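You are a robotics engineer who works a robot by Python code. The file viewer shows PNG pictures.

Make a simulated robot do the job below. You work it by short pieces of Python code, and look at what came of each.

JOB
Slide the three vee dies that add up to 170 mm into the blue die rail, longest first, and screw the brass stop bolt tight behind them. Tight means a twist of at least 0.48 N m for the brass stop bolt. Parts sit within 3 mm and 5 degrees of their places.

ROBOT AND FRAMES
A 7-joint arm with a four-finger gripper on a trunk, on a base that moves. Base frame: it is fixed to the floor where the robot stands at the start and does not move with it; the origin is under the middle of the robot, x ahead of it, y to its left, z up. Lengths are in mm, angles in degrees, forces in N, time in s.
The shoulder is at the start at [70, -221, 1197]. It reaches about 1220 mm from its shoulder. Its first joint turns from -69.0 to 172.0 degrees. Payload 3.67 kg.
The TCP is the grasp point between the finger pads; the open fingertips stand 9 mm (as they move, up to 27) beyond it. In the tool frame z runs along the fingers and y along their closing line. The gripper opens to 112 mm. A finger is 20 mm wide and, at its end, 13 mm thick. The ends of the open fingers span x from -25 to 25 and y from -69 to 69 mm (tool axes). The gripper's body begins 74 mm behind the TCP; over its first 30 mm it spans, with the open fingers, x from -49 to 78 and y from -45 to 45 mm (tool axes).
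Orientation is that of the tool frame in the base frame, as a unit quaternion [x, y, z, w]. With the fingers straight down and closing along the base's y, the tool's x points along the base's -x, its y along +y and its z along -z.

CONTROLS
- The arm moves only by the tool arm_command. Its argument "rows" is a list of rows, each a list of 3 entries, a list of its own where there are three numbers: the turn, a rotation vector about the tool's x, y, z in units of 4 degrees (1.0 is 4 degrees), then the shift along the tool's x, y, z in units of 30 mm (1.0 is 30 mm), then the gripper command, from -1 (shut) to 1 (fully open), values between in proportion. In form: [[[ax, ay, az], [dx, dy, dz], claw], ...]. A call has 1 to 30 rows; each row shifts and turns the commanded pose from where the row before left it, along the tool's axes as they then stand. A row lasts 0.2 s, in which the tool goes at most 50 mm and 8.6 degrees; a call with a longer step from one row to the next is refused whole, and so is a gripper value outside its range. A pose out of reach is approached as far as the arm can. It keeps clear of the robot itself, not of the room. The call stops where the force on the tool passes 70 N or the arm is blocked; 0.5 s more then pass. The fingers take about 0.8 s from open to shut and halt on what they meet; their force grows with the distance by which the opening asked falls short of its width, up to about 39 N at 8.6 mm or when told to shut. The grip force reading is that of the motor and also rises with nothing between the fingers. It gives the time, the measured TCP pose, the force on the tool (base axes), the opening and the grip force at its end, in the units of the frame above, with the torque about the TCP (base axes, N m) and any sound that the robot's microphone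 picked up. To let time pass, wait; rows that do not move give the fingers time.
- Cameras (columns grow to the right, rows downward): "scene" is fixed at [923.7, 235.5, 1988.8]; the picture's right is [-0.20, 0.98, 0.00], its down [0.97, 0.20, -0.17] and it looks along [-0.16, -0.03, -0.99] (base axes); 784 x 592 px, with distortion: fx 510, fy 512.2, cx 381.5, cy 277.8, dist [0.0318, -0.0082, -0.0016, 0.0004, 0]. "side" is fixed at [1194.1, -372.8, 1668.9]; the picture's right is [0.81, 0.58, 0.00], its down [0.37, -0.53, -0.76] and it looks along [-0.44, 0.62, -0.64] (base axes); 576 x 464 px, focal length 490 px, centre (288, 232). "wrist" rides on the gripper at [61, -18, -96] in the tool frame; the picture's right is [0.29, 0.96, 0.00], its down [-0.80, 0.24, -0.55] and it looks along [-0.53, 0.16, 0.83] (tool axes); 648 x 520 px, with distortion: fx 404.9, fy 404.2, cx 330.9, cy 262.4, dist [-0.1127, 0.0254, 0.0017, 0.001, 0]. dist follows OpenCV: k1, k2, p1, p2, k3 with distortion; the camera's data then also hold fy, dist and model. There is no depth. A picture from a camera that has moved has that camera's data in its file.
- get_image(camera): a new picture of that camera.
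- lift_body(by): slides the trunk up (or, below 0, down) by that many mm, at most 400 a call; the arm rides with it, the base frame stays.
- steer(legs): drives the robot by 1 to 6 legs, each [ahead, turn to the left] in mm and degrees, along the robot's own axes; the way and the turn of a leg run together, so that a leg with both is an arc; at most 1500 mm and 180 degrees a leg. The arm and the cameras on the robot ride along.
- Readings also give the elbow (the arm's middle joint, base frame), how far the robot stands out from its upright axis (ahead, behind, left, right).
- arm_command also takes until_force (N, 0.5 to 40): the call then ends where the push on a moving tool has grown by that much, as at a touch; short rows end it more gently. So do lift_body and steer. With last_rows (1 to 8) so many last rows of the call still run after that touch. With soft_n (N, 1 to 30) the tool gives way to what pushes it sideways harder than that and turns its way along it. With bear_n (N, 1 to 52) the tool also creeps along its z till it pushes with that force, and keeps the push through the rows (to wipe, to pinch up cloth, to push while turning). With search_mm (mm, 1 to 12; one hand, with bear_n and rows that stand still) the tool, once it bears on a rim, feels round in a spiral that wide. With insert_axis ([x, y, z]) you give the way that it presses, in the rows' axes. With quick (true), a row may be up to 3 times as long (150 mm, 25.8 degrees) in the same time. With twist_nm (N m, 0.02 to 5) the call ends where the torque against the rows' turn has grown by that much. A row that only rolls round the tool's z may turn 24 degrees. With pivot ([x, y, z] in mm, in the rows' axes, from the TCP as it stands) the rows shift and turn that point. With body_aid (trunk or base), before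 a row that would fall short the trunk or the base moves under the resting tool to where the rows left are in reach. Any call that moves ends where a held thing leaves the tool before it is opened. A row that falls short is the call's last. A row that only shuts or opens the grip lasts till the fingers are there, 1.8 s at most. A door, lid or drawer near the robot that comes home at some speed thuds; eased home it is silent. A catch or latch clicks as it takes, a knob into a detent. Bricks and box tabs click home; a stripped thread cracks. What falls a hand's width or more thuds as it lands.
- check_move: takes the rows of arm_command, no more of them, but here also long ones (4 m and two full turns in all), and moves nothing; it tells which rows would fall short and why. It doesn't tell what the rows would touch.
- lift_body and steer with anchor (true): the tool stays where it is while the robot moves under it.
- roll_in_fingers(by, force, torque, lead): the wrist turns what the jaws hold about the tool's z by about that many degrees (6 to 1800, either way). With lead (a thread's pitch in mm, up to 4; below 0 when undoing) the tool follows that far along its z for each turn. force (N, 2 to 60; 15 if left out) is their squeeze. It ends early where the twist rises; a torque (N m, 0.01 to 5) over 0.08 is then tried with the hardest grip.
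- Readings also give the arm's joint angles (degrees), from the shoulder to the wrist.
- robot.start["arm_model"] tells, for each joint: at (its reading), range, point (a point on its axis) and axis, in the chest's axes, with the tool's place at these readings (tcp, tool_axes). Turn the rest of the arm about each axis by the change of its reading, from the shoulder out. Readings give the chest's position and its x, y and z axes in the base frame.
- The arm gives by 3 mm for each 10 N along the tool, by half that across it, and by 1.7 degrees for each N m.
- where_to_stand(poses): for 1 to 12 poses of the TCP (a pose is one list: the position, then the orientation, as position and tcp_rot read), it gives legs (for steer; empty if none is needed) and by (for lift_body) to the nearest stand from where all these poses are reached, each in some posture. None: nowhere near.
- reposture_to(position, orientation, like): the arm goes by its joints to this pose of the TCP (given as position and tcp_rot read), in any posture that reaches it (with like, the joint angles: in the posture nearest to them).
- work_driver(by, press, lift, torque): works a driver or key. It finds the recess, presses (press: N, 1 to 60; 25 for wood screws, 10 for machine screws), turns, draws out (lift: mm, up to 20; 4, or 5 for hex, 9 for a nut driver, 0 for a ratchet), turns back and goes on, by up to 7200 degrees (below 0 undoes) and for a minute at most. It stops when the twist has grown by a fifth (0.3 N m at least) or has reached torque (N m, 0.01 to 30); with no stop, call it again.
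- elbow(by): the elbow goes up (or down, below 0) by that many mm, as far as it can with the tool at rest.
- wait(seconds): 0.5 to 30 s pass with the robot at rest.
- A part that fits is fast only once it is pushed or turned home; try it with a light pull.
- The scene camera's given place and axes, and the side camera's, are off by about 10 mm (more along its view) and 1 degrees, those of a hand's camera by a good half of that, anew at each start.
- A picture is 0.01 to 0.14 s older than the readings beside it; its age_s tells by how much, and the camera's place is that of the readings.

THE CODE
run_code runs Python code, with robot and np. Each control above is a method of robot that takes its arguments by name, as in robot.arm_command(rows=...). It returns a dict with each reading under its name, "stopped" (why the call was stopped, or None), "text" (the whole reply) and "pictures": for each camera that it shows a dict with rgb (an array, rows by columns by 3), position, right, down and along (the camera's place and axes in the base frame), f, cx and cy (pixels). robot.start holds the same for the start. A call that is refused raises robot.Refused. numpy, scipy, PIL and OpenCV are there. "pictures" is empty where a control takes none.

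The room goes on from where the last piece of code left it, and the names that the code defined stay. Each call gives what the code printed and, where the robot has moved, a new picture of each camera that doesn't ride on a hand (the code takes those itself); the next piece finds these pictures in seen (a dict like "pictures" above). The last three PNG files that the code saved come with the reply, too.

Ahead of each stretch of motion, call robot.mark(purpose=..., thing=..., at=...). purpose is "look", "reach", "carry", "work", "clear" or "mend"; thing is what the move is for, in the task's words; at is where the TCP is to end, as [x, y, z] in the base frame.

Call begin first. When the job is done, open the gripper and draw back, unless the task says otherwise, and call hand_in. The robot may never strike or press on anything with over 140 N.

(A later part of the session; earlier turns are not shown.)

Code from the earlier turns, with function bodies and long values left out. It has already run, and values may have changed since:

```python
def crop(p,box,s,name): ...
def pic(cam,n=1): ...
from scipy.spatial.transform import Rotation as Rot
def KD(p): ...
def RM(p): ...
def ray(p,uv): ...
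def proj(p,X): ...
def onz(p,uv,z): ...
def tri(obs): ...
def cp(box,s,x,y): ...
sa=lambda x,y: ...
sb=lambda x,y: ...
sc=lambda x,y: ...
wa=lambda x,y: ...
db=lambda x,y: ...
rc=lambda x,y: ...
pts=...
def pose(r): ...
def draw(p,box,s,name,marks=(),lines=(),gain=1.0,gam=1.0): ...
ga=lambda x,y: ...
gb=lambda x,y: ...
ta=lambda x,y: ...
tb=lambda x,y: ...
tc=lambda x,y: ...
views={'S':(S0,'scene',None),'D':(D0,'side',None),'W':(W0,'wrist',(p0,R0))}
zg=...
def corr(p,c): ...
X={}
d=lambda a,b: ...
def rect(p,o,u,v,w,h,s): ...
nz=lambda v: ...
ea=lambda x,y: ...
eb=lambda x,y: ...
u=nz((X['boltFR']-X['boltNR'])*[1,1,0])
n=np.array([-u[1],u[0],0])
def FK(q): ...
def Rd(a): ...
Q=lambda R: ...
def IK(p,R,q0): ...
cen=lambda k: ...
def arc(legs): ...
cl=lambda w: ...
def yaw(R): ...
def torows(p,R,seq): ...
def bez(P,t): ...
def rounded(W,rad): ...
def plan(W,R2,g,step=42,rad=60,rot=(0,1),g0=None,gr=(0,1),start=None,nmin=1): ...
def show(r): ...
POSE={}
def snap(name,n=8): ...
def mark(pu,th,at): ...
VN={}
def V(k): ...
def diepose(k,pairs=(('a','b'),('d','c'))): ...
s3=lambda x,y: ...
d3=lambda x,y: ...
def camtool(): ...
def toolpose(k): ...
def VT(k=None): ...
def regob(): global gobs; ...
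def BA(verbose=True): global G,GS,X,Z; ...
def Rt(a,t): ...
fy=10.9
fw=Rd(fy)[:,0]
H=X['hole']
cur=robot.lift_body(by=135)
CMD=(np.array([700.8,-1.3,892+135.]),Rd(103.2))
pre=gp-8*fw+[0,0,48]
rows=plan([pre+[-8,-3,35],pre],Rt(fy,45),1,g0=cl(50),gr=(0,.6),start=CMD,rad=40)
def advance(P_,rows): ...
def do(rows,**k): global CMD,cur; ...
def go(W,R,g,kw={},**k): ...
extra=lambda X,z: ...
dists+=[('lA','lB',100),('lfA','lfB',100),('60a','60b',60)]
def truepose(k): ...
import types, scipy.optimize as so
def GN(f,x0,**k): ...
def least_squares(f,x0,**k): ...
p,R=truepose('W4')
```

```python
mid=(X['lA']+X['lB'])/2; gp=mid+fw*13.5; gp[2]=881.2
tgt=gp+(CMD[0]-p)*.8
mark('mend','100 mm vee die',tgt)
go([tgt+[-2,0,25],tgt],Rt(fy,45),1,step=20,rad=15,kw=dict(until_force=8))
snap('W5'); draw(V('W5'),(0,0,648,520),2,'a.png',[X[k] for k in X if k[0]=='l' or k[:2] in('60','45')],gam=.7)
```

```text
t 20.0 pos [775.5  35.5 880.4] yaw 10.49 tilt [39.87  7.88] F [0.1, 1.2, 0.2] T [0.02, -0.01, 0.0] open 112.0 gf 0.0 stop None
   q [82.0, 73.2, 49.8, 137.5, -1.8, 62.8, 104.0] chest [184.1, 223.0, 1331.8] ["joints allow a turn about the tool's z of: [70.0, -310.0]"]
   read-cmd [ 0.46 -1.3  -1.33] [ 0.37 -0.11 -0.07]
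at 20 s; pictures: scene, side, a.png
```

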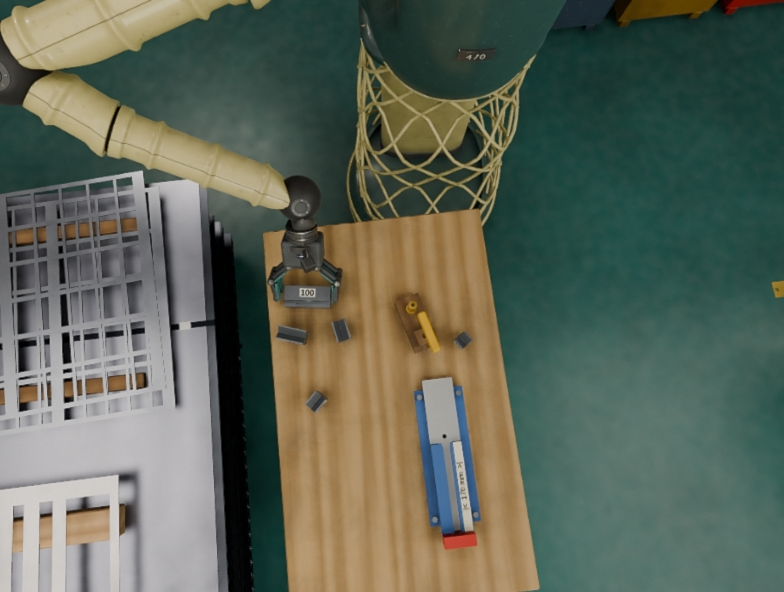

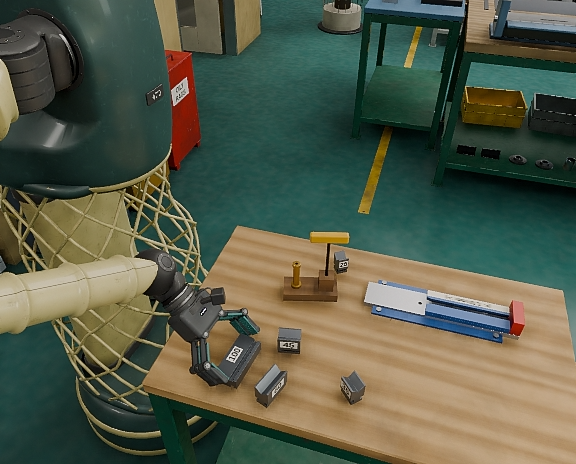

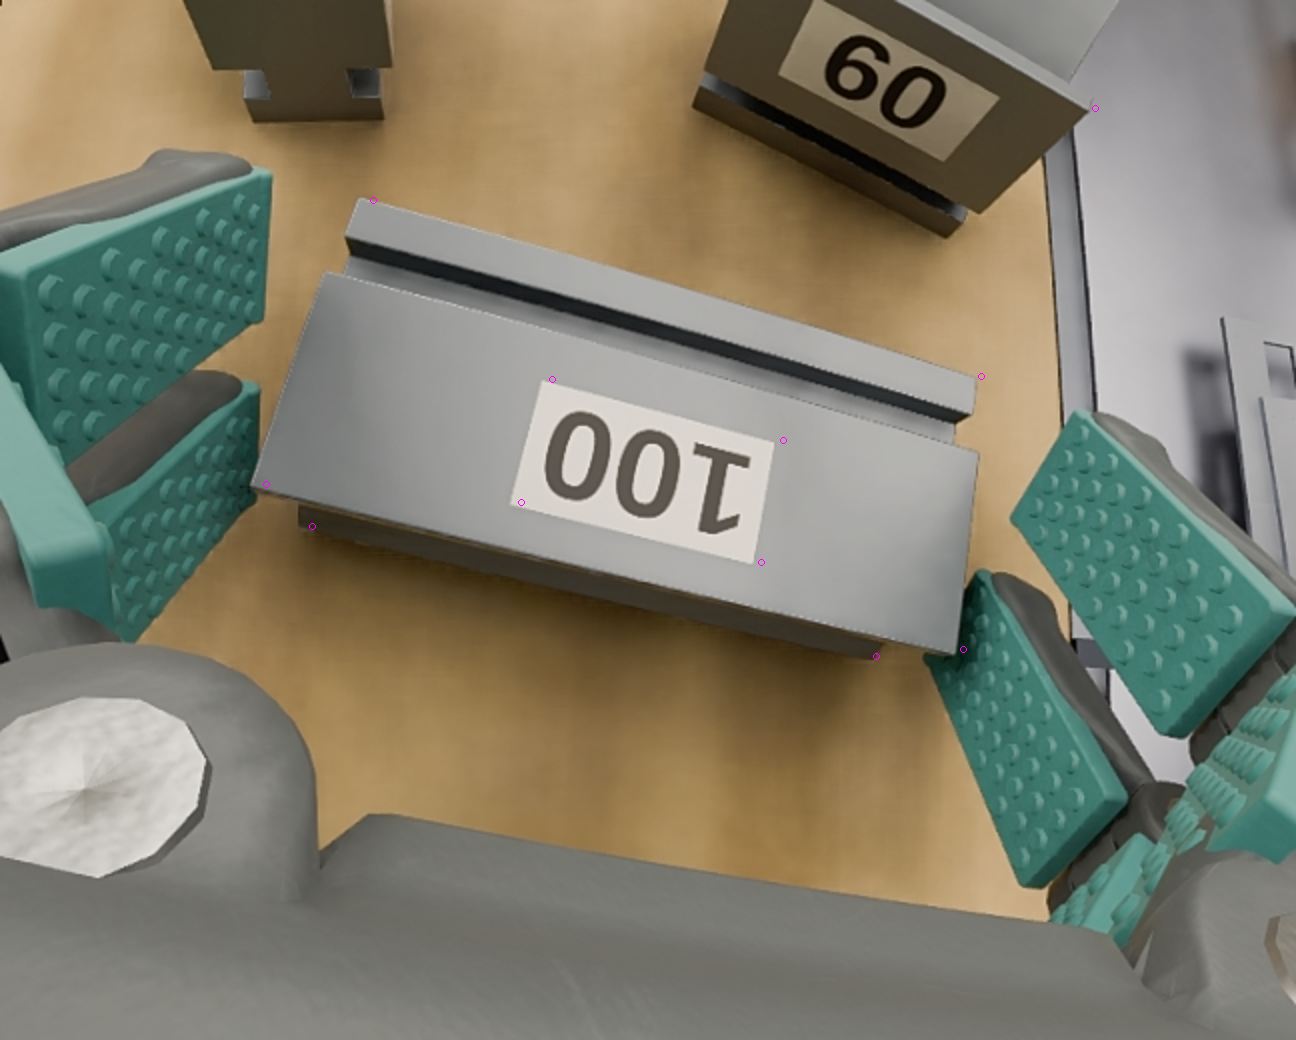

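```python
for k,uv in {'lA':(251,486),'lB':(956,656),'lTR':(510,504),'lBL':(775,442),'lTL':(753,564),'lBR':(542,380),'lfA':(360,198),'lfB':(978,378),'llow':(298,528),'llowB':(873,660),'60a':(1088,110)}.items(): pts[k]['W5']=wa(*uv)
still=lambda g,n=1:[[[0,0,0],[0,0,0],g]]*n
mark('mend','100 mm vee die',CMD[0])
do(still(-1))
BA()
def railframe():
    global u,n,H,RY
    v=(X['boltFR']-X['boltNR'])+(X['red FR']-X['plate NR'])+(X['red FL']-X['plate NL']); u=nz(v*[1,1,0]); n=np.array([-u[1],u[0],0]); H=X['hole'].copy(); RY=np.degrees(np.arctan2(u[1],u[0])); print(H,RY)
railframe()
snap('W6'); draw(V('W6'),(0,0,648,520),2,'a.png',[X[k] for k in X if k[0]=='l' or k[:2] in('60','45')],gam=.7)
over=H-62*u-17*n+[0,0,32.5+30]
rows=plan([CMD[0]+[0,0,100],[950,150,985],over-45*n+[0,0,30],over],Rt(RY-90,-45),-1,rot=(.12,.95),rad=[45,100,40],start=CMD)
print(len(rows),robot.check_move(rows=rows)['text'])
```

```text
t 21.0 pos [775.7  35.5 880.4] yaw 10.68 tilt [39.76  7.8 ] F [-0.7, 1.5, -0.6] T [-0.18, -0.02, 0.0] open 99.7 gf 38.8 stop None
   q [82.1, 73.3, 49.8, 137.5, -1.6, 62.6, 103.9] chest [184.2, 223.0, 1331.7] ['mean force: [-0.5, 0.63, 0.07]', "joints allow a turn about the tool's z of: [70.0, -310.0]"]
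   read-cmd [ 0.66 -1.3  -1.33] [ 0.21  0.03 -0.01]
rms 0.6276989527231678 [(('grip', 'W2', 1, -1), 2.7), (('45d', 'D'), 2.5), (('60b', 'S'), -2.5), (('lBR', 'D'), 2.5), (('35c', 'S'), 2.4), (('extra', 3), -2.3)]
{'scene': array([  0.15, -12.37,  15.03,   0.81,  -0.19,  -0.72]), 'side': array([-1.95, -0.48,  3.26,  0.2 ,  0.08, -0.56]), 'wrist': array([0.74, 5.6 , 5.14, 0.41, 0.23, 0.16])} [25.06  5.13] {'o112': array([56.4 ,  8.81]), 'o67': array([34.1 , 23.62]), 'o50': array([25.33, 25.72])} {'table': 847.6, 'plate': 861.8, 'bolts': 861.4, 'red': 897.9, 'block': 870.0, 'die': 894.7, 'ly': 878.8, 'top': 849.3, 'lf': 875.6}
sd wrist [0.35 0.47 0.88 0.14 0.14 0.07] z [1.22 1.41 1.42 1.47 1.31 0.98 0.98 1.03 1.  ] hole [1.06 1.15 1.41]
[1007.4   387.52  861.83] 19.032545345404774
19 every row is in reach
at 21 s; pictures: scene, side, a.png
```

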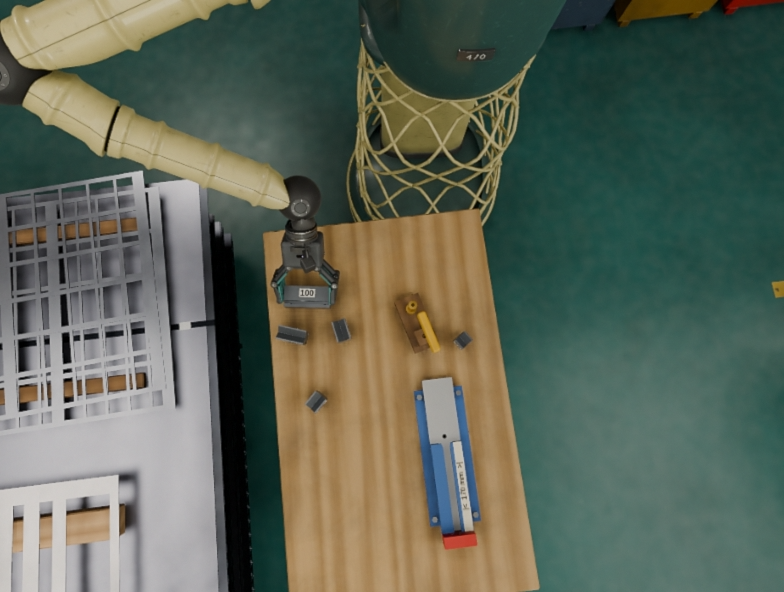

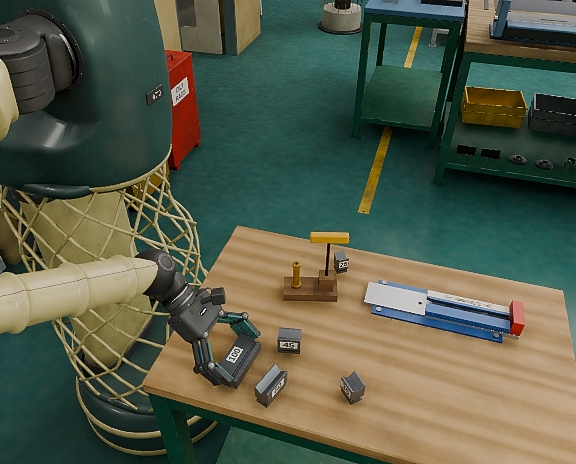

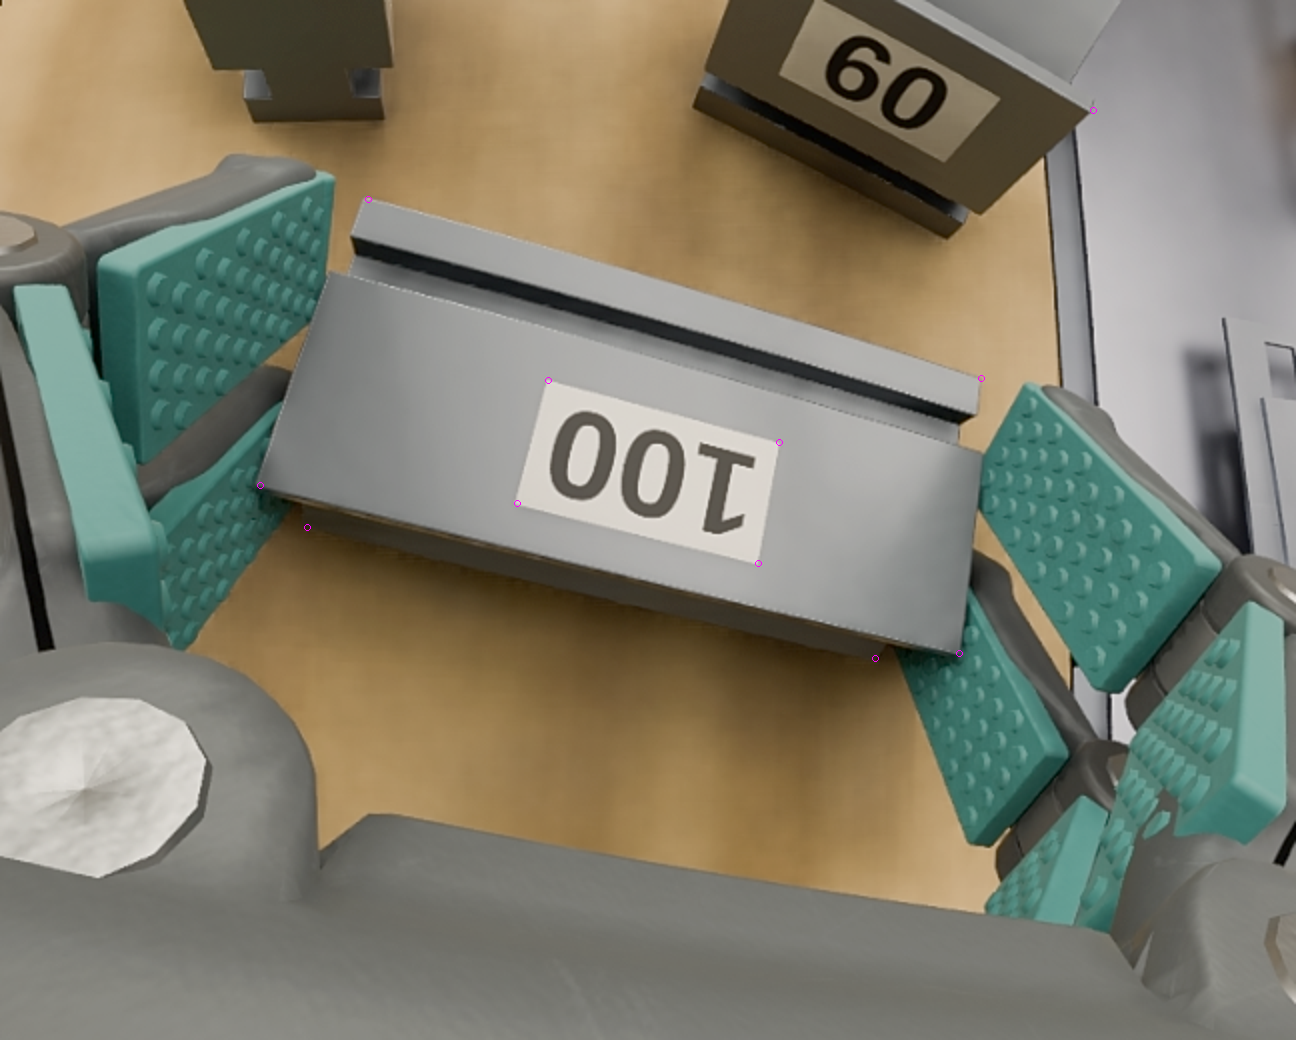

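```python
def plan(W,R2,g,step=42,rad=60,rot=(0,1),g0=None,gr=(0,1),start=None,nmin=1,rstep=8.3):
    p,R=start if start is not None else pose(cur)
    Cv=rounded([p]+list(W),rad); s=np.r_[0,np.cumsum(np.linalg.norm(np.diff(Cv,axis=0),axis=1))]; L=s[-1]
    if callable(R2): Rf=R2
    else:
        rv=Rot.from_matrix(R.T@R2).as_rotvec(); Rf=lambda a:R@Rot.from_rotvec(rv*a).as_matrix()
    for N in range(nmin,61):
        v=np.minimum(1,np.minimum(np.arange(1,N+1),np.arange(N,0,-1))/3.); t=np.cumsum(v)/v.sum()
        seq=[]
        for ti in t:
            a=np.clip((ti-rot[0])/(rot[1]-rot[0]),0,1); b=np.clip((ti-gr[0])/(gr[1]-gr[0]),0,1)
            seq.append((np.array([np.interp(ti*L,s,Cv[:,k]) for k in range(3)]),Rf(a),g if g0 is None else g0+(g-g0)*b))
        rows=torows(p,R,seq)
        if max(np.linalg.norm(w[1])*30 for w in rows)<=step and max(np.linalg.norm(w[0])*4 for w in rows)<=rstep: break
    return rows
over=H-62*u-17*n+[0,0,32.5+28]
rows=plan([CMD[0]+[0,0,95],[950,150,980],over-45*n+[0,0,25],over],lambda a:Rt(fy+(RY-90-fy)*a,45-90*a),-1,rot=(.1,.95),rad=[45,100,40],start=CMD,rstep=7.5)
ck=robot.check_move(rows=rows)['text']; print(len(rows),ck)
if 'every row' in ck:
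    mark('mend','100 mm vee die',over); do(rows)
    snap('W7'); draw(V('W7'),(0,0,648,520),2,'a.png',[X[k] for k in X if k[:2] in('pl','bo','ho','mo','25','ra','re')],gam=.7)
```

```text
22 every row is in reach
t 26.4 pos [955.2 349.3 924.2] yaw -71.40 tilt [-13.05  38.29] F [0.6, 0.3, -7.4] T [-0.15, -0.08, -0.01] open 99.7 gf 38.7 stop None
   q [76.0, 42.3, 82.2, 89.5, 122.8, 47.0, 111.7] chest [185.1, 223.8, 1332.7] ["joints allow a turn about the tool's z of: [80.0, -290.0]"]
   read-cmd [ 0.87 -1.93  1.87] [-0.11  0.07 -0.32]
at 26 s; pictures: scene, side, a.png
```

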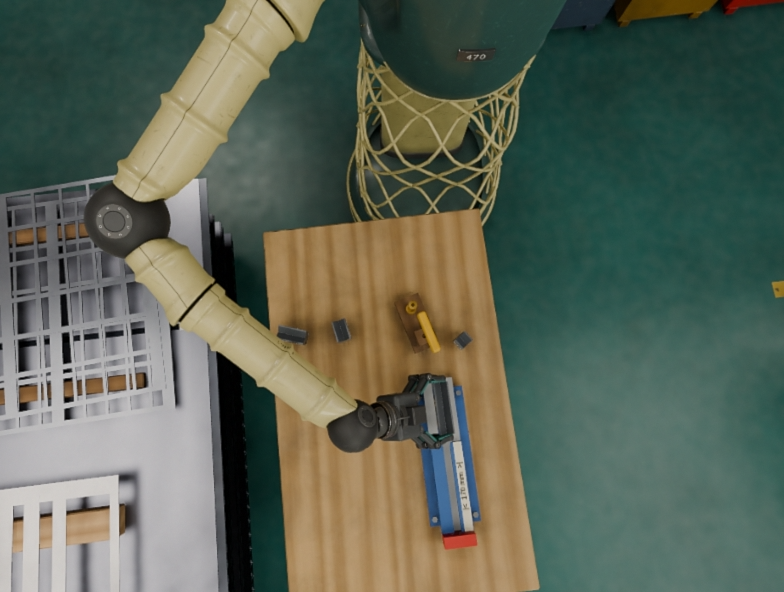

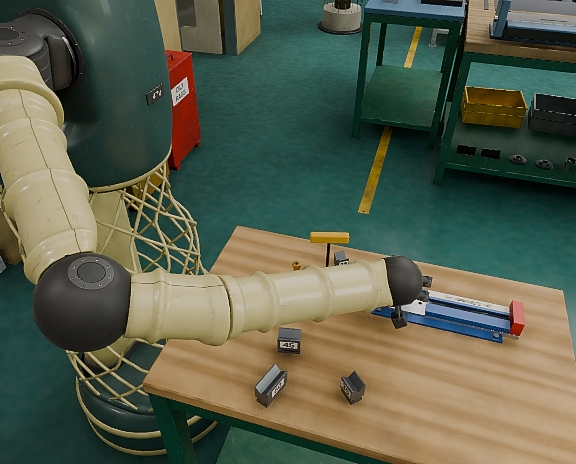

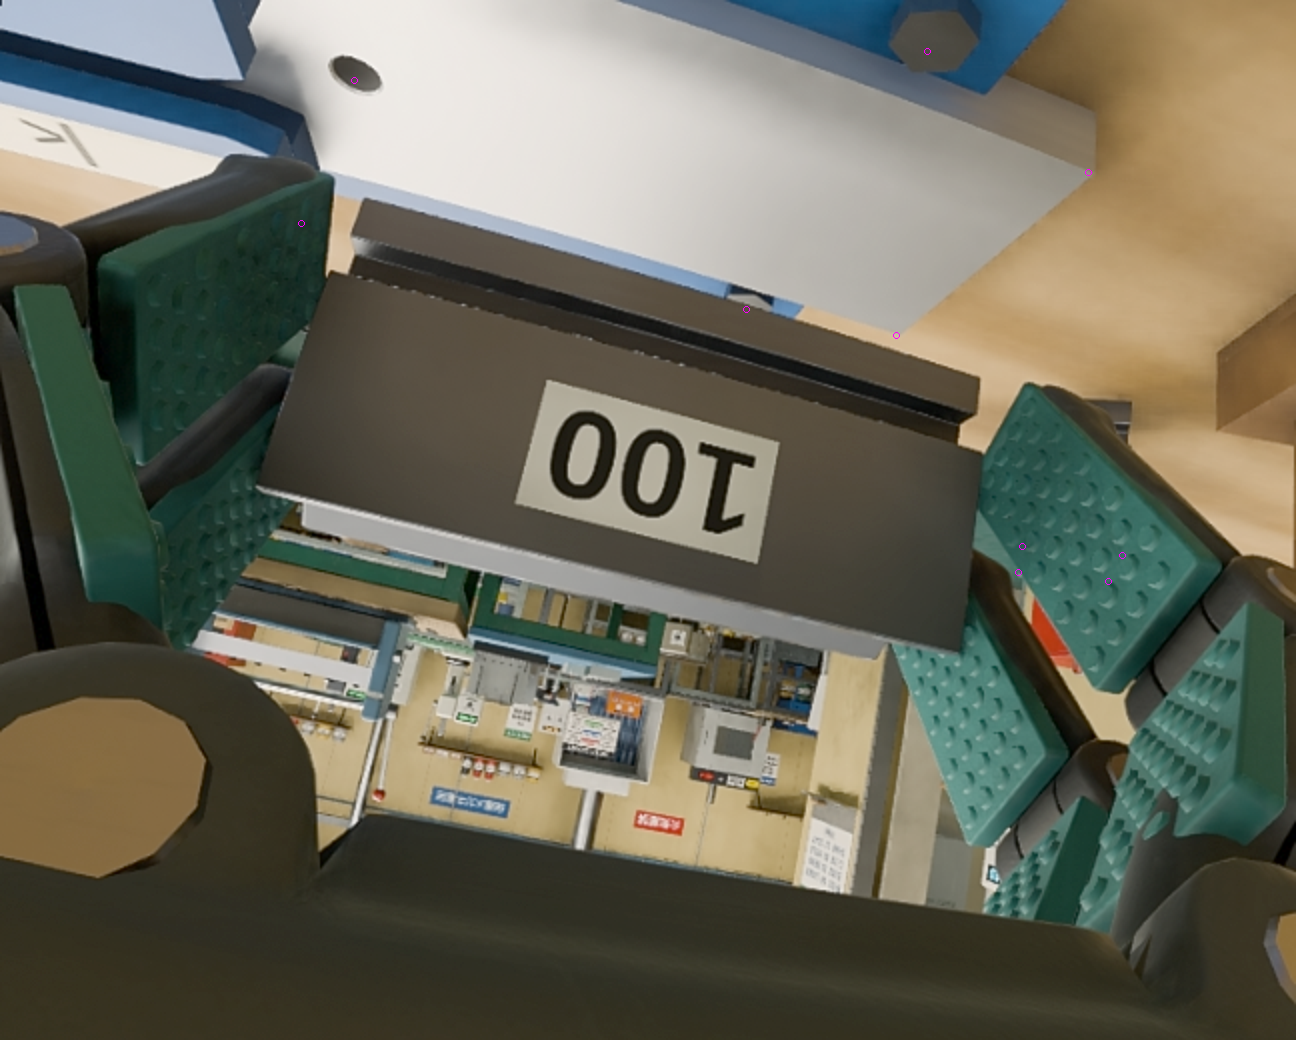

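```python
for k,uv in {'hole':(356,74),'plate NR':(1096,171),'plate NL':(898,332),'boltNR':(934,38)}.items(): pts[k]['W7']=wa(*uv)
pts['plateNRb']=dict(W7=wa(1095,110)); X['plateNRb']=X['plate NR']*[1,1,0]+[0,0,849.3]; zg['top'].append('plateNRb')
extra0=extra
extra=lambda X,z:extra0(X,z)+list((X['plateNRb']-X['plate NR'])[:2]/.3)
BA(); railframe()
rl=lambda P_:np.array([u,n,[0,0,1]])@(np.array(P_)-H)
for k in ['plate NL','plate NR','boltNR','boltNL','redNR']: print(k,rl(X[k]))
def pnp(cam,model,uvs,p,R):
    model=np.array(model,float); uvs=np.array(uvs)
    f=lambda x:(proj(cam,p+x[:3]+model@(Rot.from_rotvec(x[3:]).as_matrix()@R).T)-uvs).ravel()
    s=so.least_squares(f,np.zeros(6),method='lm'); print('pnp res',s.fun)
    return p+s.x[:3],Rot.from_rotvec(s.x[3:]).as_matrix()@R
Rr=lambda:np.array([u,n,[0,0,1]]).T
pd,Rdie=pnp(V('W7'),[(50,-14.75,46),(-50,-14.75,46),(50,-11.5,0),(-50,-11.5,0),(50,14.75,46),(-50,14.75,46)],[wa(257,486),wa(959,654),wa(365,198),wa(981,378),wa(302,528),wa(875,659)],H-62*u+[0,0,28],Rr())
print(rl(pd),np.degrees(Rot.from_matrix(Rr().T@Rdie).as_rotvec()))
p,R=truepose('W7'); print(p-CMD[0],np.degrees(Rot.from_matrix(R@CMD[1].T).as_rotvec()))
for uv,z in (((243,78),13),((256,47),0),((303,112),0),((320,168),0),((250,90),0),((282,130),13)): print(uv,rl(onz(V('W7'),wa(*uv),H[2]+z)))
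draw(V('W7'),(0,0,220,120),6,'a.png',gam=.6)
```

```text
rms 0.6254992222833068 [(('grip', 'W2', 1, -1), 2.7), (('35c', 'S'), 2.5), (('45d', 'D'), 2.5), (('60b', 'S'), -2.4), (('lBR', 'D'), 2.4), (('extra', 3), -2.3)]
{'scene': array([ -0.31, -11.25,  15.24,   0.87,  -0.17,  -0.7 ]), 'side': array([-1.47, -0.23,  3.3 ,  0.19,  0.06, -0.52]), 'wrist': array([0.7 , 5.37, 5.47, 0.39, 0.25, 0.15])} [25.03  5.13] {'o112': array([56.33,  8.85]), 'o67': array([34.05, 23.61]), 'o50': array([25.3, 25.7])} {'table': 847.2, 'plate': 861.3, 'bolts': 860.1, 'red': 897.2, 'block': 869.5, 'die': 894.4, 'ly': 878.6, 'top': 849.1, 'lf': 875.3}
sd wrist [0.34 0.44 0.7  0.14 0.13 0.07] z [1.05 0.84 1.03 1.29 1.12 0.77 0.78 0.8  0.81] hole [0.68 0.93 0.84]
[1007.51  387.24  861.34] 19.021297057179165
plate NL [-117.91   32.51   -0.01]
plate NR [-118.49  -32.      0.01]
boltNR [-84.24 -42.25  -1.28]
boltNL [-84.5   41.93  -1.28]
redNR [182.34 -32.23  35.84]
pnp res [-0.72  0.06  1.09 -0.06 -0.12 -0.51 -0.22 -0.44  1.84  0.36 -1.95  0.68]
[-62.81  -1.59  30.41] [0.51 0.26 0.16]
[-0.05 -1.68  2.62] [-0.14  0.22 -0.17]
(243, 78) [12.58 -9.28 13.  ]
(256, 47) [17.5  -0.25  0.  ]
(303, 112) [12.38 14.95  0.  ]
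(320, 168) [12.52 32.95  0.  ]
(250, 90) [21.9  12.33  0.  ]
(282, 130) [ 9.    2.23 13.  ]
at 26 s; pictures: a.png
```

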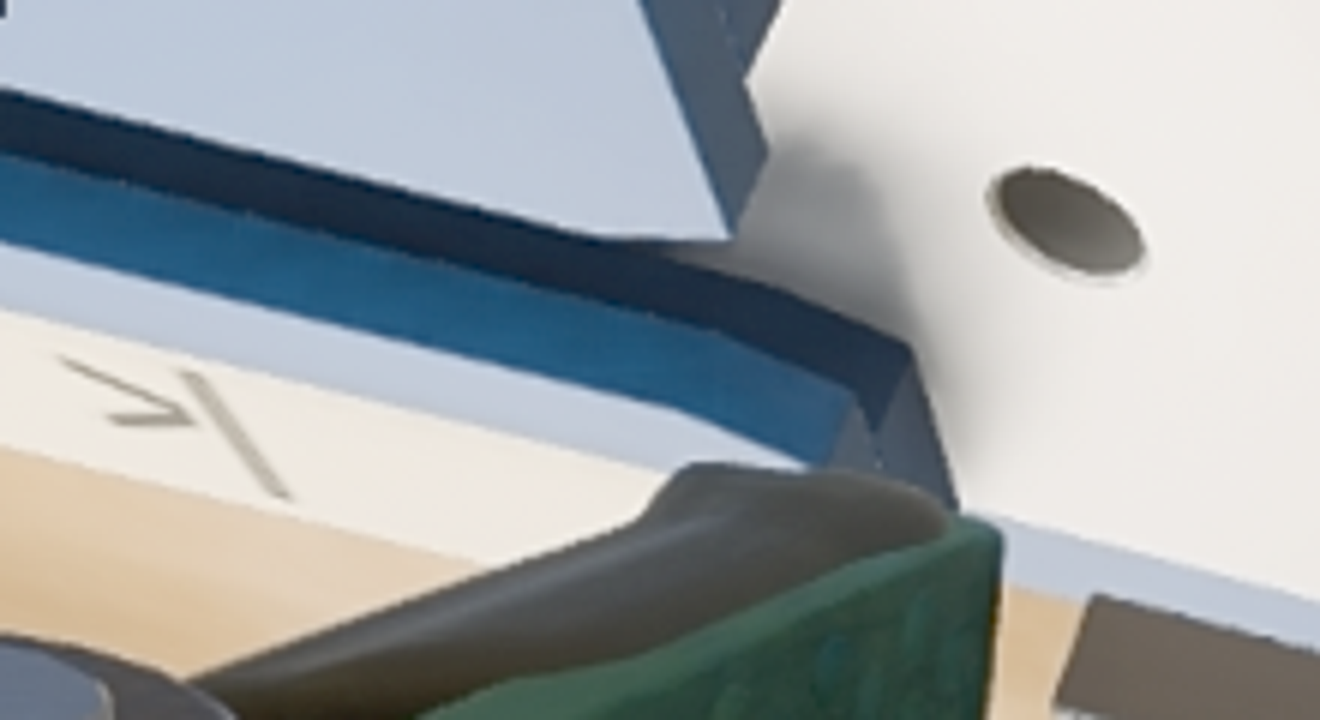

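```python
Rfix=Rr()@Rdie.T
tgt=CMD[0]+1.5*n+[0,0,-33]
mark('mend','100 mm vee die',tgt)
go([tgt+[0,0,12],tgt],Rot.from_rotvec(.7*Rot.from_matrix(Rfix).as_rotvec()).as_matrix()@CMD[1],-1,step=5,rad=8,rot=(0,.6),kw=dict(until_force=5))
snap('W8'); draw(V('W8'),(0,0,648,520),2,'a.png',[X[k] for k in X if k[:2] in('pl','bo','ho','mo','25','ra','re')],gam=.7)
```

```text
t 28.9 pos [954.3 353.2 895.1] yaw -70.98 tilt [-13.   38.3] F [-0.7, -0.6, -4.9] T [-0.06, 0.05, 0.01] open 99.7 gf 38.7 stop stopped in row 9: the force on the tool changed by as much as was asked; the commanded pose now lies on the row's line, as far along as the tool got
   q [74.1, 41.2, 81.8, 87.5, 122.8, 45.8, 109.5] chest [184.6, 223.9, 1332.7] ["joints allow a turn about the tool's z of: [90.0, -290.0]", "stopped in row 9: the force on the tool changed by as much as was asked; the commanded pose now lies on the row's line, as far along as the tool got"]
   read-cmd [0.46 0.55 5.77] [ 0.23  0.13 -0.04]
at 29 s; pictures: scene, side, a.png
```

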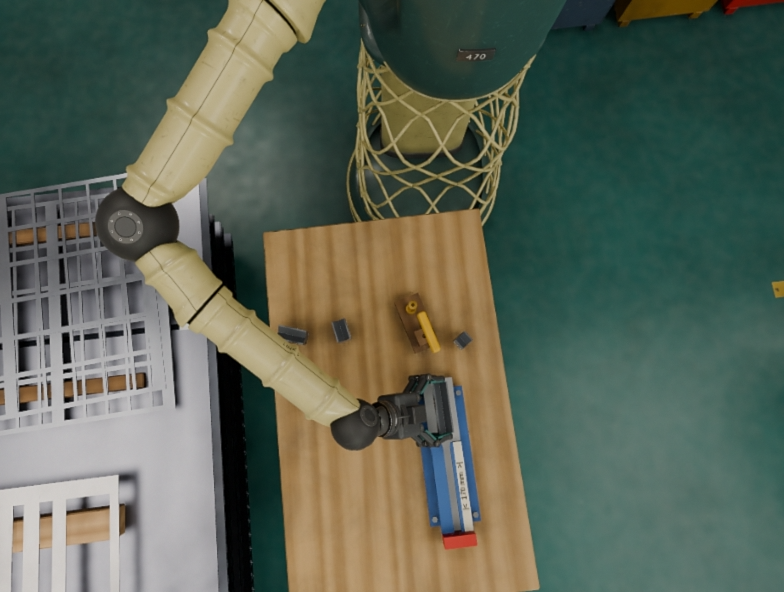

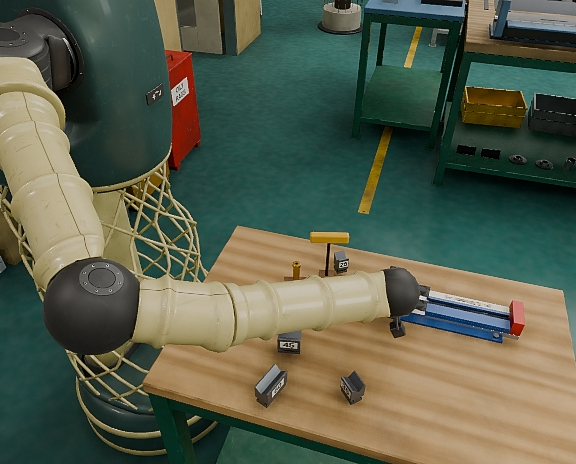

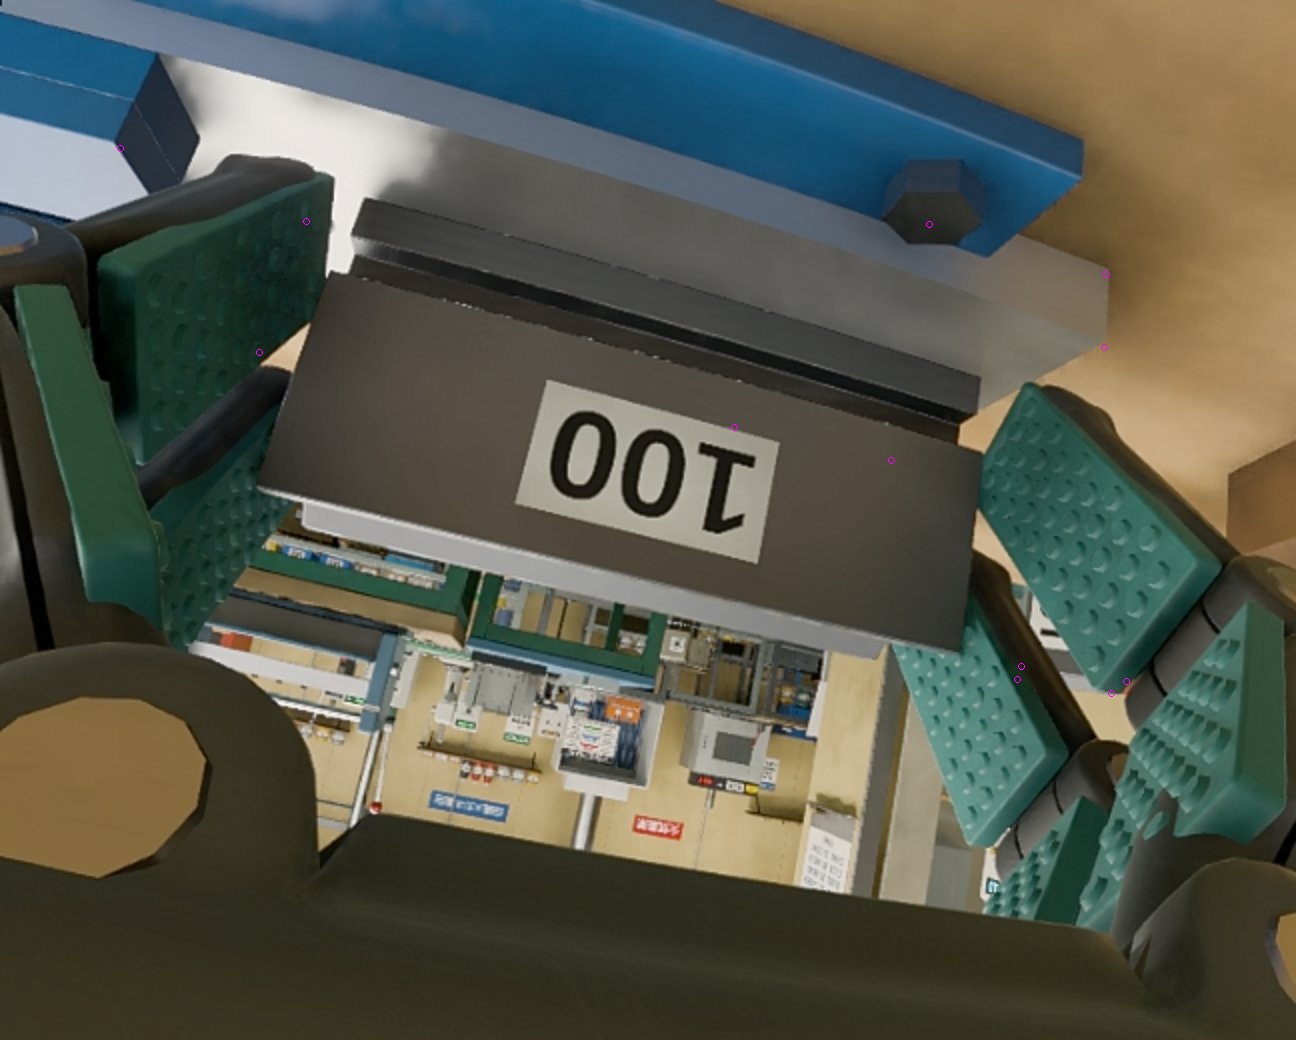

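```python
for k,uv in {'plate NR':(1106,339),'plateNRb':(1109,270),'mouthR':(115,141)}.items(): pts[k]['W8']=wa(*uv)
tgt=H-62.8*u+[0,0,46+44]
mark('mend','100 mm vee die',tgt)
do(still(1))
p=CMD[0]; R_=CMD[1]
seq=[(p+[0,0,z],R_,1) for z in (6,20,36)]
N=14; v=np.minimum(1,np.minimum(np.arange(1,N+1),np.arange(N,0,-1))/2.); t=np.cumsum(v)/v.sum()
B=bez([p+[0,0,36],p+[0,0,85],tgt+[0,0,10],tgt],t)
seq+=[(b,Rt(RY-90+90*a,-45+45*a),1+(cl(62)-1)*np.clip((a-.4)/.6,0,1)) for a,b in zip(t,B)]
rows=torows(*CMD,seq); print(max(np.linalg.norm(w[0])*4 for w in rows))
do(rows)
snap('W9'); draw(V('W9'),(0,0,648,520),2,'a.png',[X[k] for k in X if k[:2] in('pl','bo','ho','mo','25','st','ke','bl')],gam=.7)
```

```text
t 29.7 pos [954.1 353.4 895.2] yaw -70.98 tilt [-13.   38.3] F [0.3, -0.3, 0.3] T [0.02, -0.02, 0.01] open 112.1 gf 0.1 stop None
   q [74.1, 41.1, 81.8, 87.4, 122.9, 45.8, 109.5] chest [185.1, 222.3, 1333.5] ['mean force: [-0.01, 0.32, -1.14]', "joints allow a turn about the tool's z of: [90.0, -290.0]"]
   read-cmd [-0.2  0.2  0.1] [ 0.23  0.13 -0.04]
7.739293233863246
t 33.6 pos [948.7 365.1 952.3] yaw 18.75 tilt [0.08 0.24] F [0.6, -0.6, -0.1] T [0.02, 0.04, 0.04] open 61.9 gf 0.0 stop None
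   q [91.0, 28.8, 70.8, 92.9, 90.1, 71.1, 59.2] chest [185.5, 222.3, 1332.3] ["joints allow a turn about the tool's z of: [110.0, -230.0]"]
   read-cmd [ 0.57 -1.67  0.96] [ 0.24 -0.08 -0.27]
at 34 s; pictures: scene, side, a.png
```

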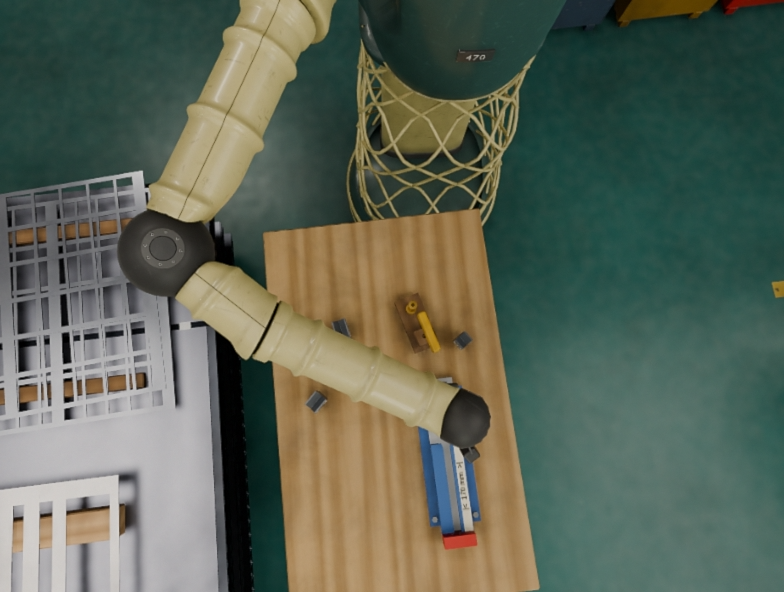

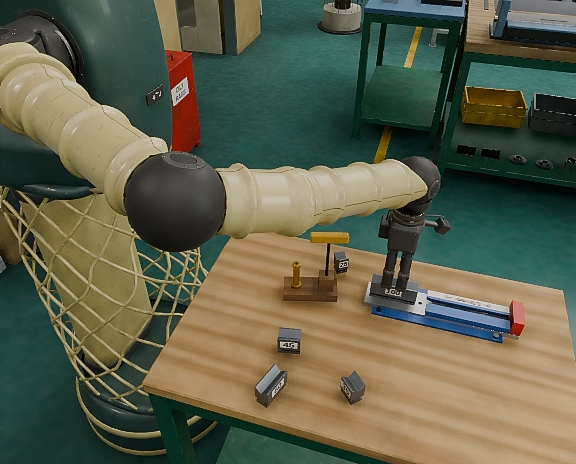

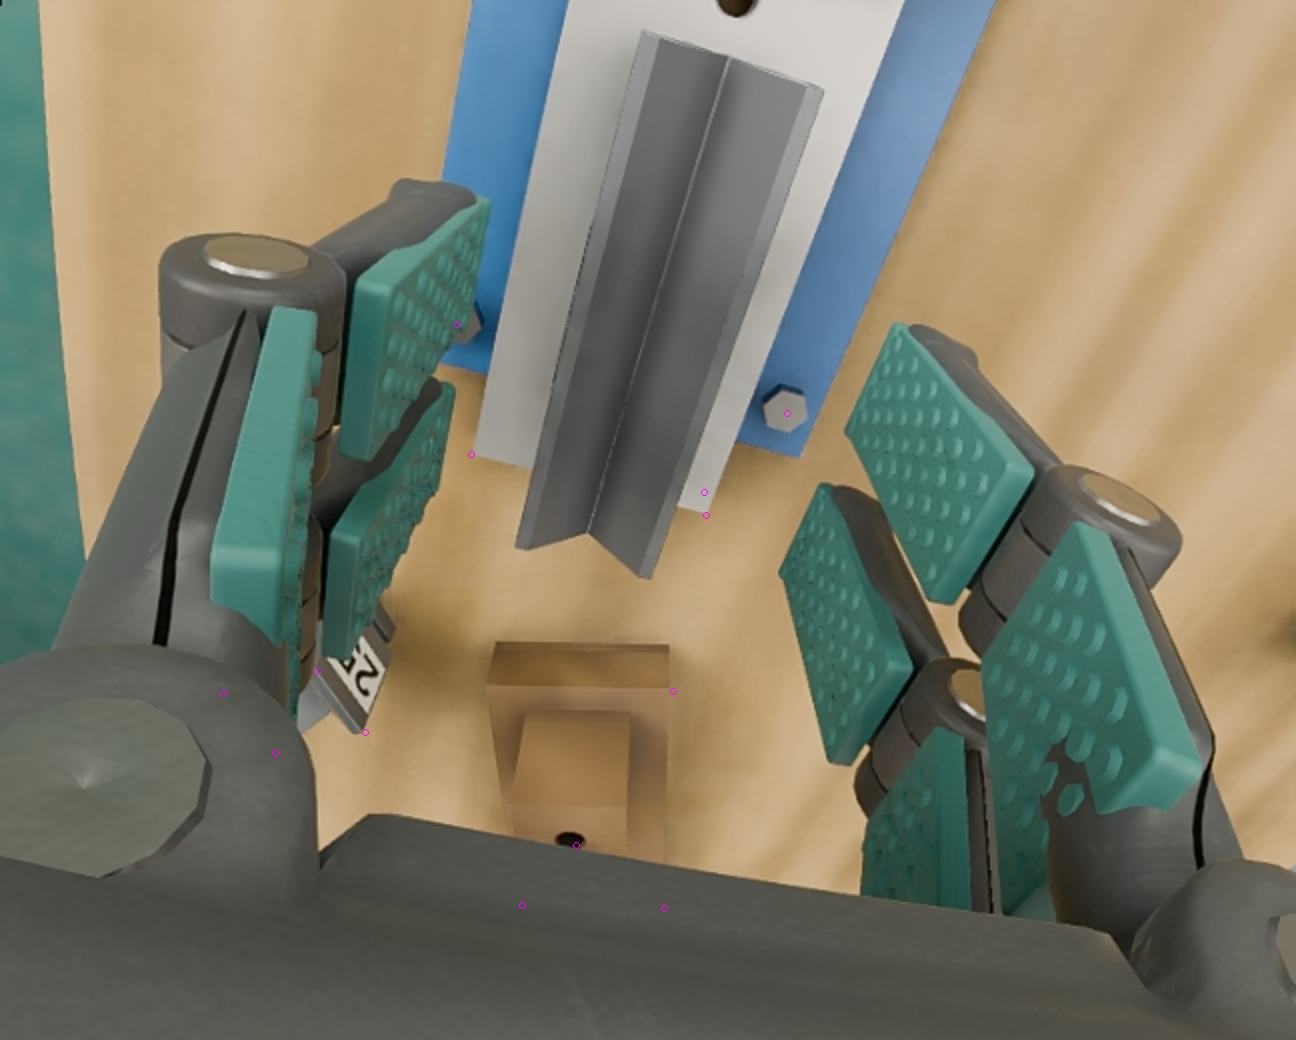

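```python
for k,uv in {'plate NR':(709,514),'plate NL':(474,455),'boltNR':(786,412),'blockFR':(672,688),'25d':(362,735),'keyhole':(570,840)}.items(): pts[k]['W9']=wa(*uv)
pts['blockFL']=dict(W9=wa(487,686),D=sa(933,339)); zg['block'].append('blockFL')
BA(); railframe()
from scipy.ndimage import map_coordinates, gaussian_filter
def edge(p,a,b,w=4,N=25):
    im=p['rgb'].astype(float); a=np.array(a);b=np.array(b); nn=nz([-(b-a)[1],(b-a)[0]]); s=np.arange(-w,w+.01,.1); out=[]
    for t in np.linspace(0,1,N):
        q=a+(b-a)*t; L=q+s[:,None]*nn
        v=np.array([map_coordinates(im[...,c],[L[:,1],L[:,0]],order=1,mode='nearest') for c in range(3)])
        g=np.linalg.norm(gaussian_filter(v,(0,5),order=(0,1),mode='nearest'),axis=0); out.append(L[np.argmax(g)])
    return np.array(out)
def eline(k,a,b,z,w=3):
    E=np.array([rl(onz(V(k),q,H[2]+z)) for q in edge(views[k][0],wa(*a),wa(*b),w)]); c=np.polyfit(E[:,0],E[:,1],1)
    print('  u %.0f..%.0f  n mid %.2f  ang %.2f  sd %.2f'%(E[0,0],E[-1,0],E[:,1].mean(),np.degrees(c[0]),np.std(E[:,1]-np.polyval(c,E[:,0])))); return E
eline('W9',(566,10),(477,440),0); eline('W9',(901,10),(714,500),0)
eline('W9',(638,45),(519,535),46); eline('W9',(820,105),(655,565),46)
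Dc=[rl(onz(V('W9'),wa(*q),H[2]+46)) for q in ((641,29),(825,91),(650,579),(516,548))]; print(np.array(Dc),np.mean(Dc,0))
p,R=truepose('W9'); print(rl(p),rl(CMD[0]),rl(pose(cur)[0]),np.degrees(Rot.from_matrix(R@Rd(RY).T).as_rotvec()))
```

```text
rms 0.6292924920519771 [(('grip', 'W2', 1, -1), 2.7), (('35c', 'S'), 2.6), (('60b', 'S'), -2.5), (('45d', 'D'), 2.4), (('lBR', 'D'), 2.3), (('25d', 'D'), -2.3)]
{'scene': array([  0.2 , -11.23,  14.92,   0.87,  -0.2 ,  -0.68]), 'side': array([-1.25, -1.39,  3.  ,  0.12,  0.05, -0.49]), 'wrist': array([0.51, 5.64, 5.67, 0.45, 0.32, 0.18])} [25.03  5.13] {'o112': array([56.34,  8.95]), 'o67': array([34.07, 23.77]), 'o50': array([25.32, 25.87])} {'table': 846.7, 'plate': 861.1, 'bolts': 859.4, 'red': 896.9, 'block': 868.6, 'die': 894.5, 'ly': 878.7, 'top': 849.3, 'lf': 875.4}
sd wrist [0.31 0.43 0.6  0.13 0.12 0.07] z [0.97 0.67 0.73 1.2  0.83 0.66 0.67 0.68 0.71] hole [0.57 0.77 0.68]
[1007.6   386.99  861.12] 19.071721251275317
  u -13..-113  n mid 32.20  ang -0.06  sd 0.05
  u 7..-113  n mid -31.81  ang -0.13  sd 0.05
  u -14..-107  n mid 15.82  ang 0.30  sd 0.12
  u -14..-106  n mid -14.14  ang 0.20  sd 0.05
[[ -11.27   15.98   46.  ]
 [ -11.37  -13.9    46.  ]
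 [-110.21  -14.     46.  ]
 [-110.39   15.13   46.  ]] [-60.81   0.8   46.  ]
[-63.09  -1.28  89.92] [-62.81   0.32  90.22] [-62.82  -1.44  91.18] [ 0.23 -0.02 -0.31]
at 34 s; pictures: none, as the robot has not moved
```

```python
OFF=CMD[0]-p; ROFF=CMD[1]@R.T
tgt=H-62*u+.4*n+[0,0,46]+OFF*[1,1,0]
mark('reach','100 mm vee die',tgt)
go([tgt+[0,0,28],tgt],ROFF@Rd(RY),cl(62),step=15,rad=10,rot=(0,.6),kw=dict(until_force=8))
if not cur['stopped']:
    snap('W10',3); draw(V('W10'),(0,0,648,520),1.5,'a.png',[X[k] for k in X if k[:2] in('pl','bo','ho','mo')],gam=.7)
```

```text
t 35.8 pos [948.5 365.7 906.8] yaw 19.23 tilt [-0.23 -0.04] F [-0.3, -0.1, -0.4] T [0.03, 0.02, 0.03] open 61.9 gf 0.1 stop None
   q [88.4, 27.6, 69.1, 90.7, 88.3, 68.6, 58.6] chest [185.1, 222.4, 1332.3] ["joints allow a turn about the tool's z of: [110.0, -230.0]"]
   read-cmd [-0.12 -3.01 -0.32] [ 0.19  0.21 -0.1 ]
at 36 s; pictures: scene, side, a.png
```

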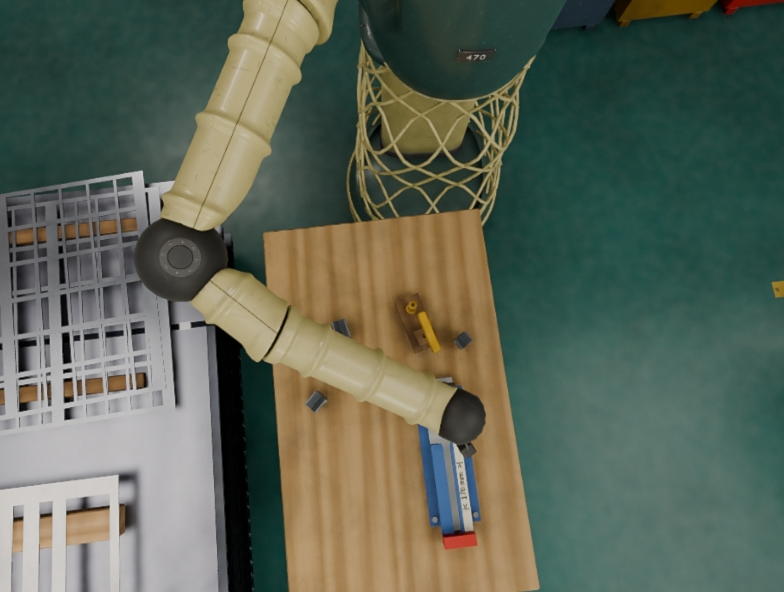

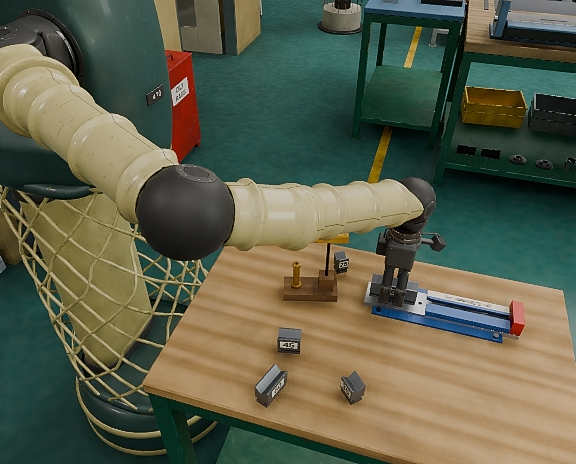

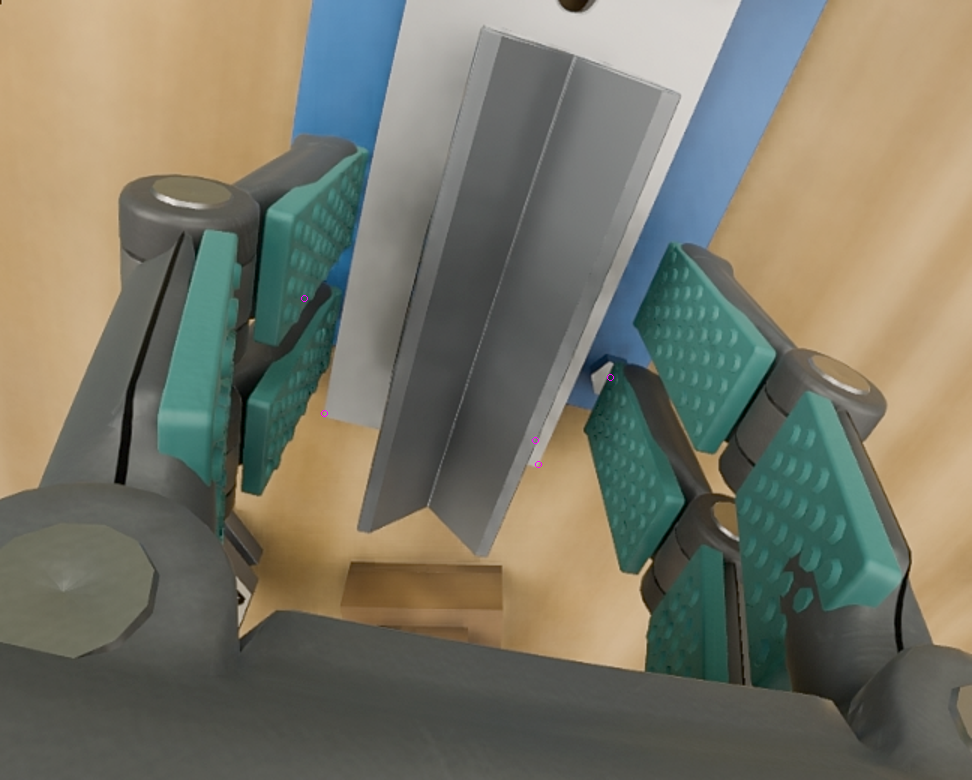

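```python
do(still(-1))
snap('W11'); draw(V('W11'),(0,0,648,520),2,'a.png',[X[k] for k in X if k[:2] in('pl','bo','ho','mo')],gam=.7)
wr=lambda a,b,c:H+a*u+b*n+[0,0,c]
def mline(k,A,B,w=6,pr=True):
    a,b=proj(V(k),wr(*A)),proj(V(k),wr(*B))
    E=np.array([rl(onz(V(k),q,H[2]+A[2])) for q in edge(views[k][0],a,b,w)]); c=np.polyfit(E[:,0],E[:,1],1)
    if pr: print('  u %.0f..%.0f  n mid %.2f  ang %.2f  sd %.2f'%(E[0,0],E[-1,0],E[:,1].mean(),np.degrees(c[0]),np.std(E[:,1]-np.polyval(c,E[:,0]))))
    return E
mline('W11',(-14,32,0),(-30,32,0)); mline('W11',(0,-32,0),(-50,-32,0)); mline('W11',(-14,15,46),(-35,15,46),4); mline('W11',(-14,-15,46),(-35,-15,46),4)
print(rl(toolpose('W11')[0]),rl(pose(cur)[0]))
```

```text
t 37.1 pos [948.7 365.7 907.1] yaw 19.23 tilt [-0.23 -0.04] F [0.9, 0.3, 2.1] T [-0.1, 0.45, -0.02] open 30.0 gf 39.5 stop None
   q [88.4, 27.6, 69.2, 90.7, 88.4, 68.5, 58.5] chest [184.2, 223.7, 1331.1] ['mean force: [-0.3, 0.27, 0.94]', "joints allow a turn about the tool's z of: [110.0, -230.0]"]
   read-cmd [ 0.08 -3.01 -0.02] [ 0.19  0.21 -0.1 ]
  u -14..-30  n mid 31.89  ang -0.14  sd 0.04
  u -0..-50  n mid -31.99  ang -2.15  sd 0.63
  u -14..-35  n mid 14.29  ang -0.28  sd 0.17
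  u -14..-35  n mid -15.78  ang -0.24  sd 0.05
[-62.93  -0.98  45.53] [-62.63  -0.88  45.98]
at 37 s; pictures: scene, side, a.png
```

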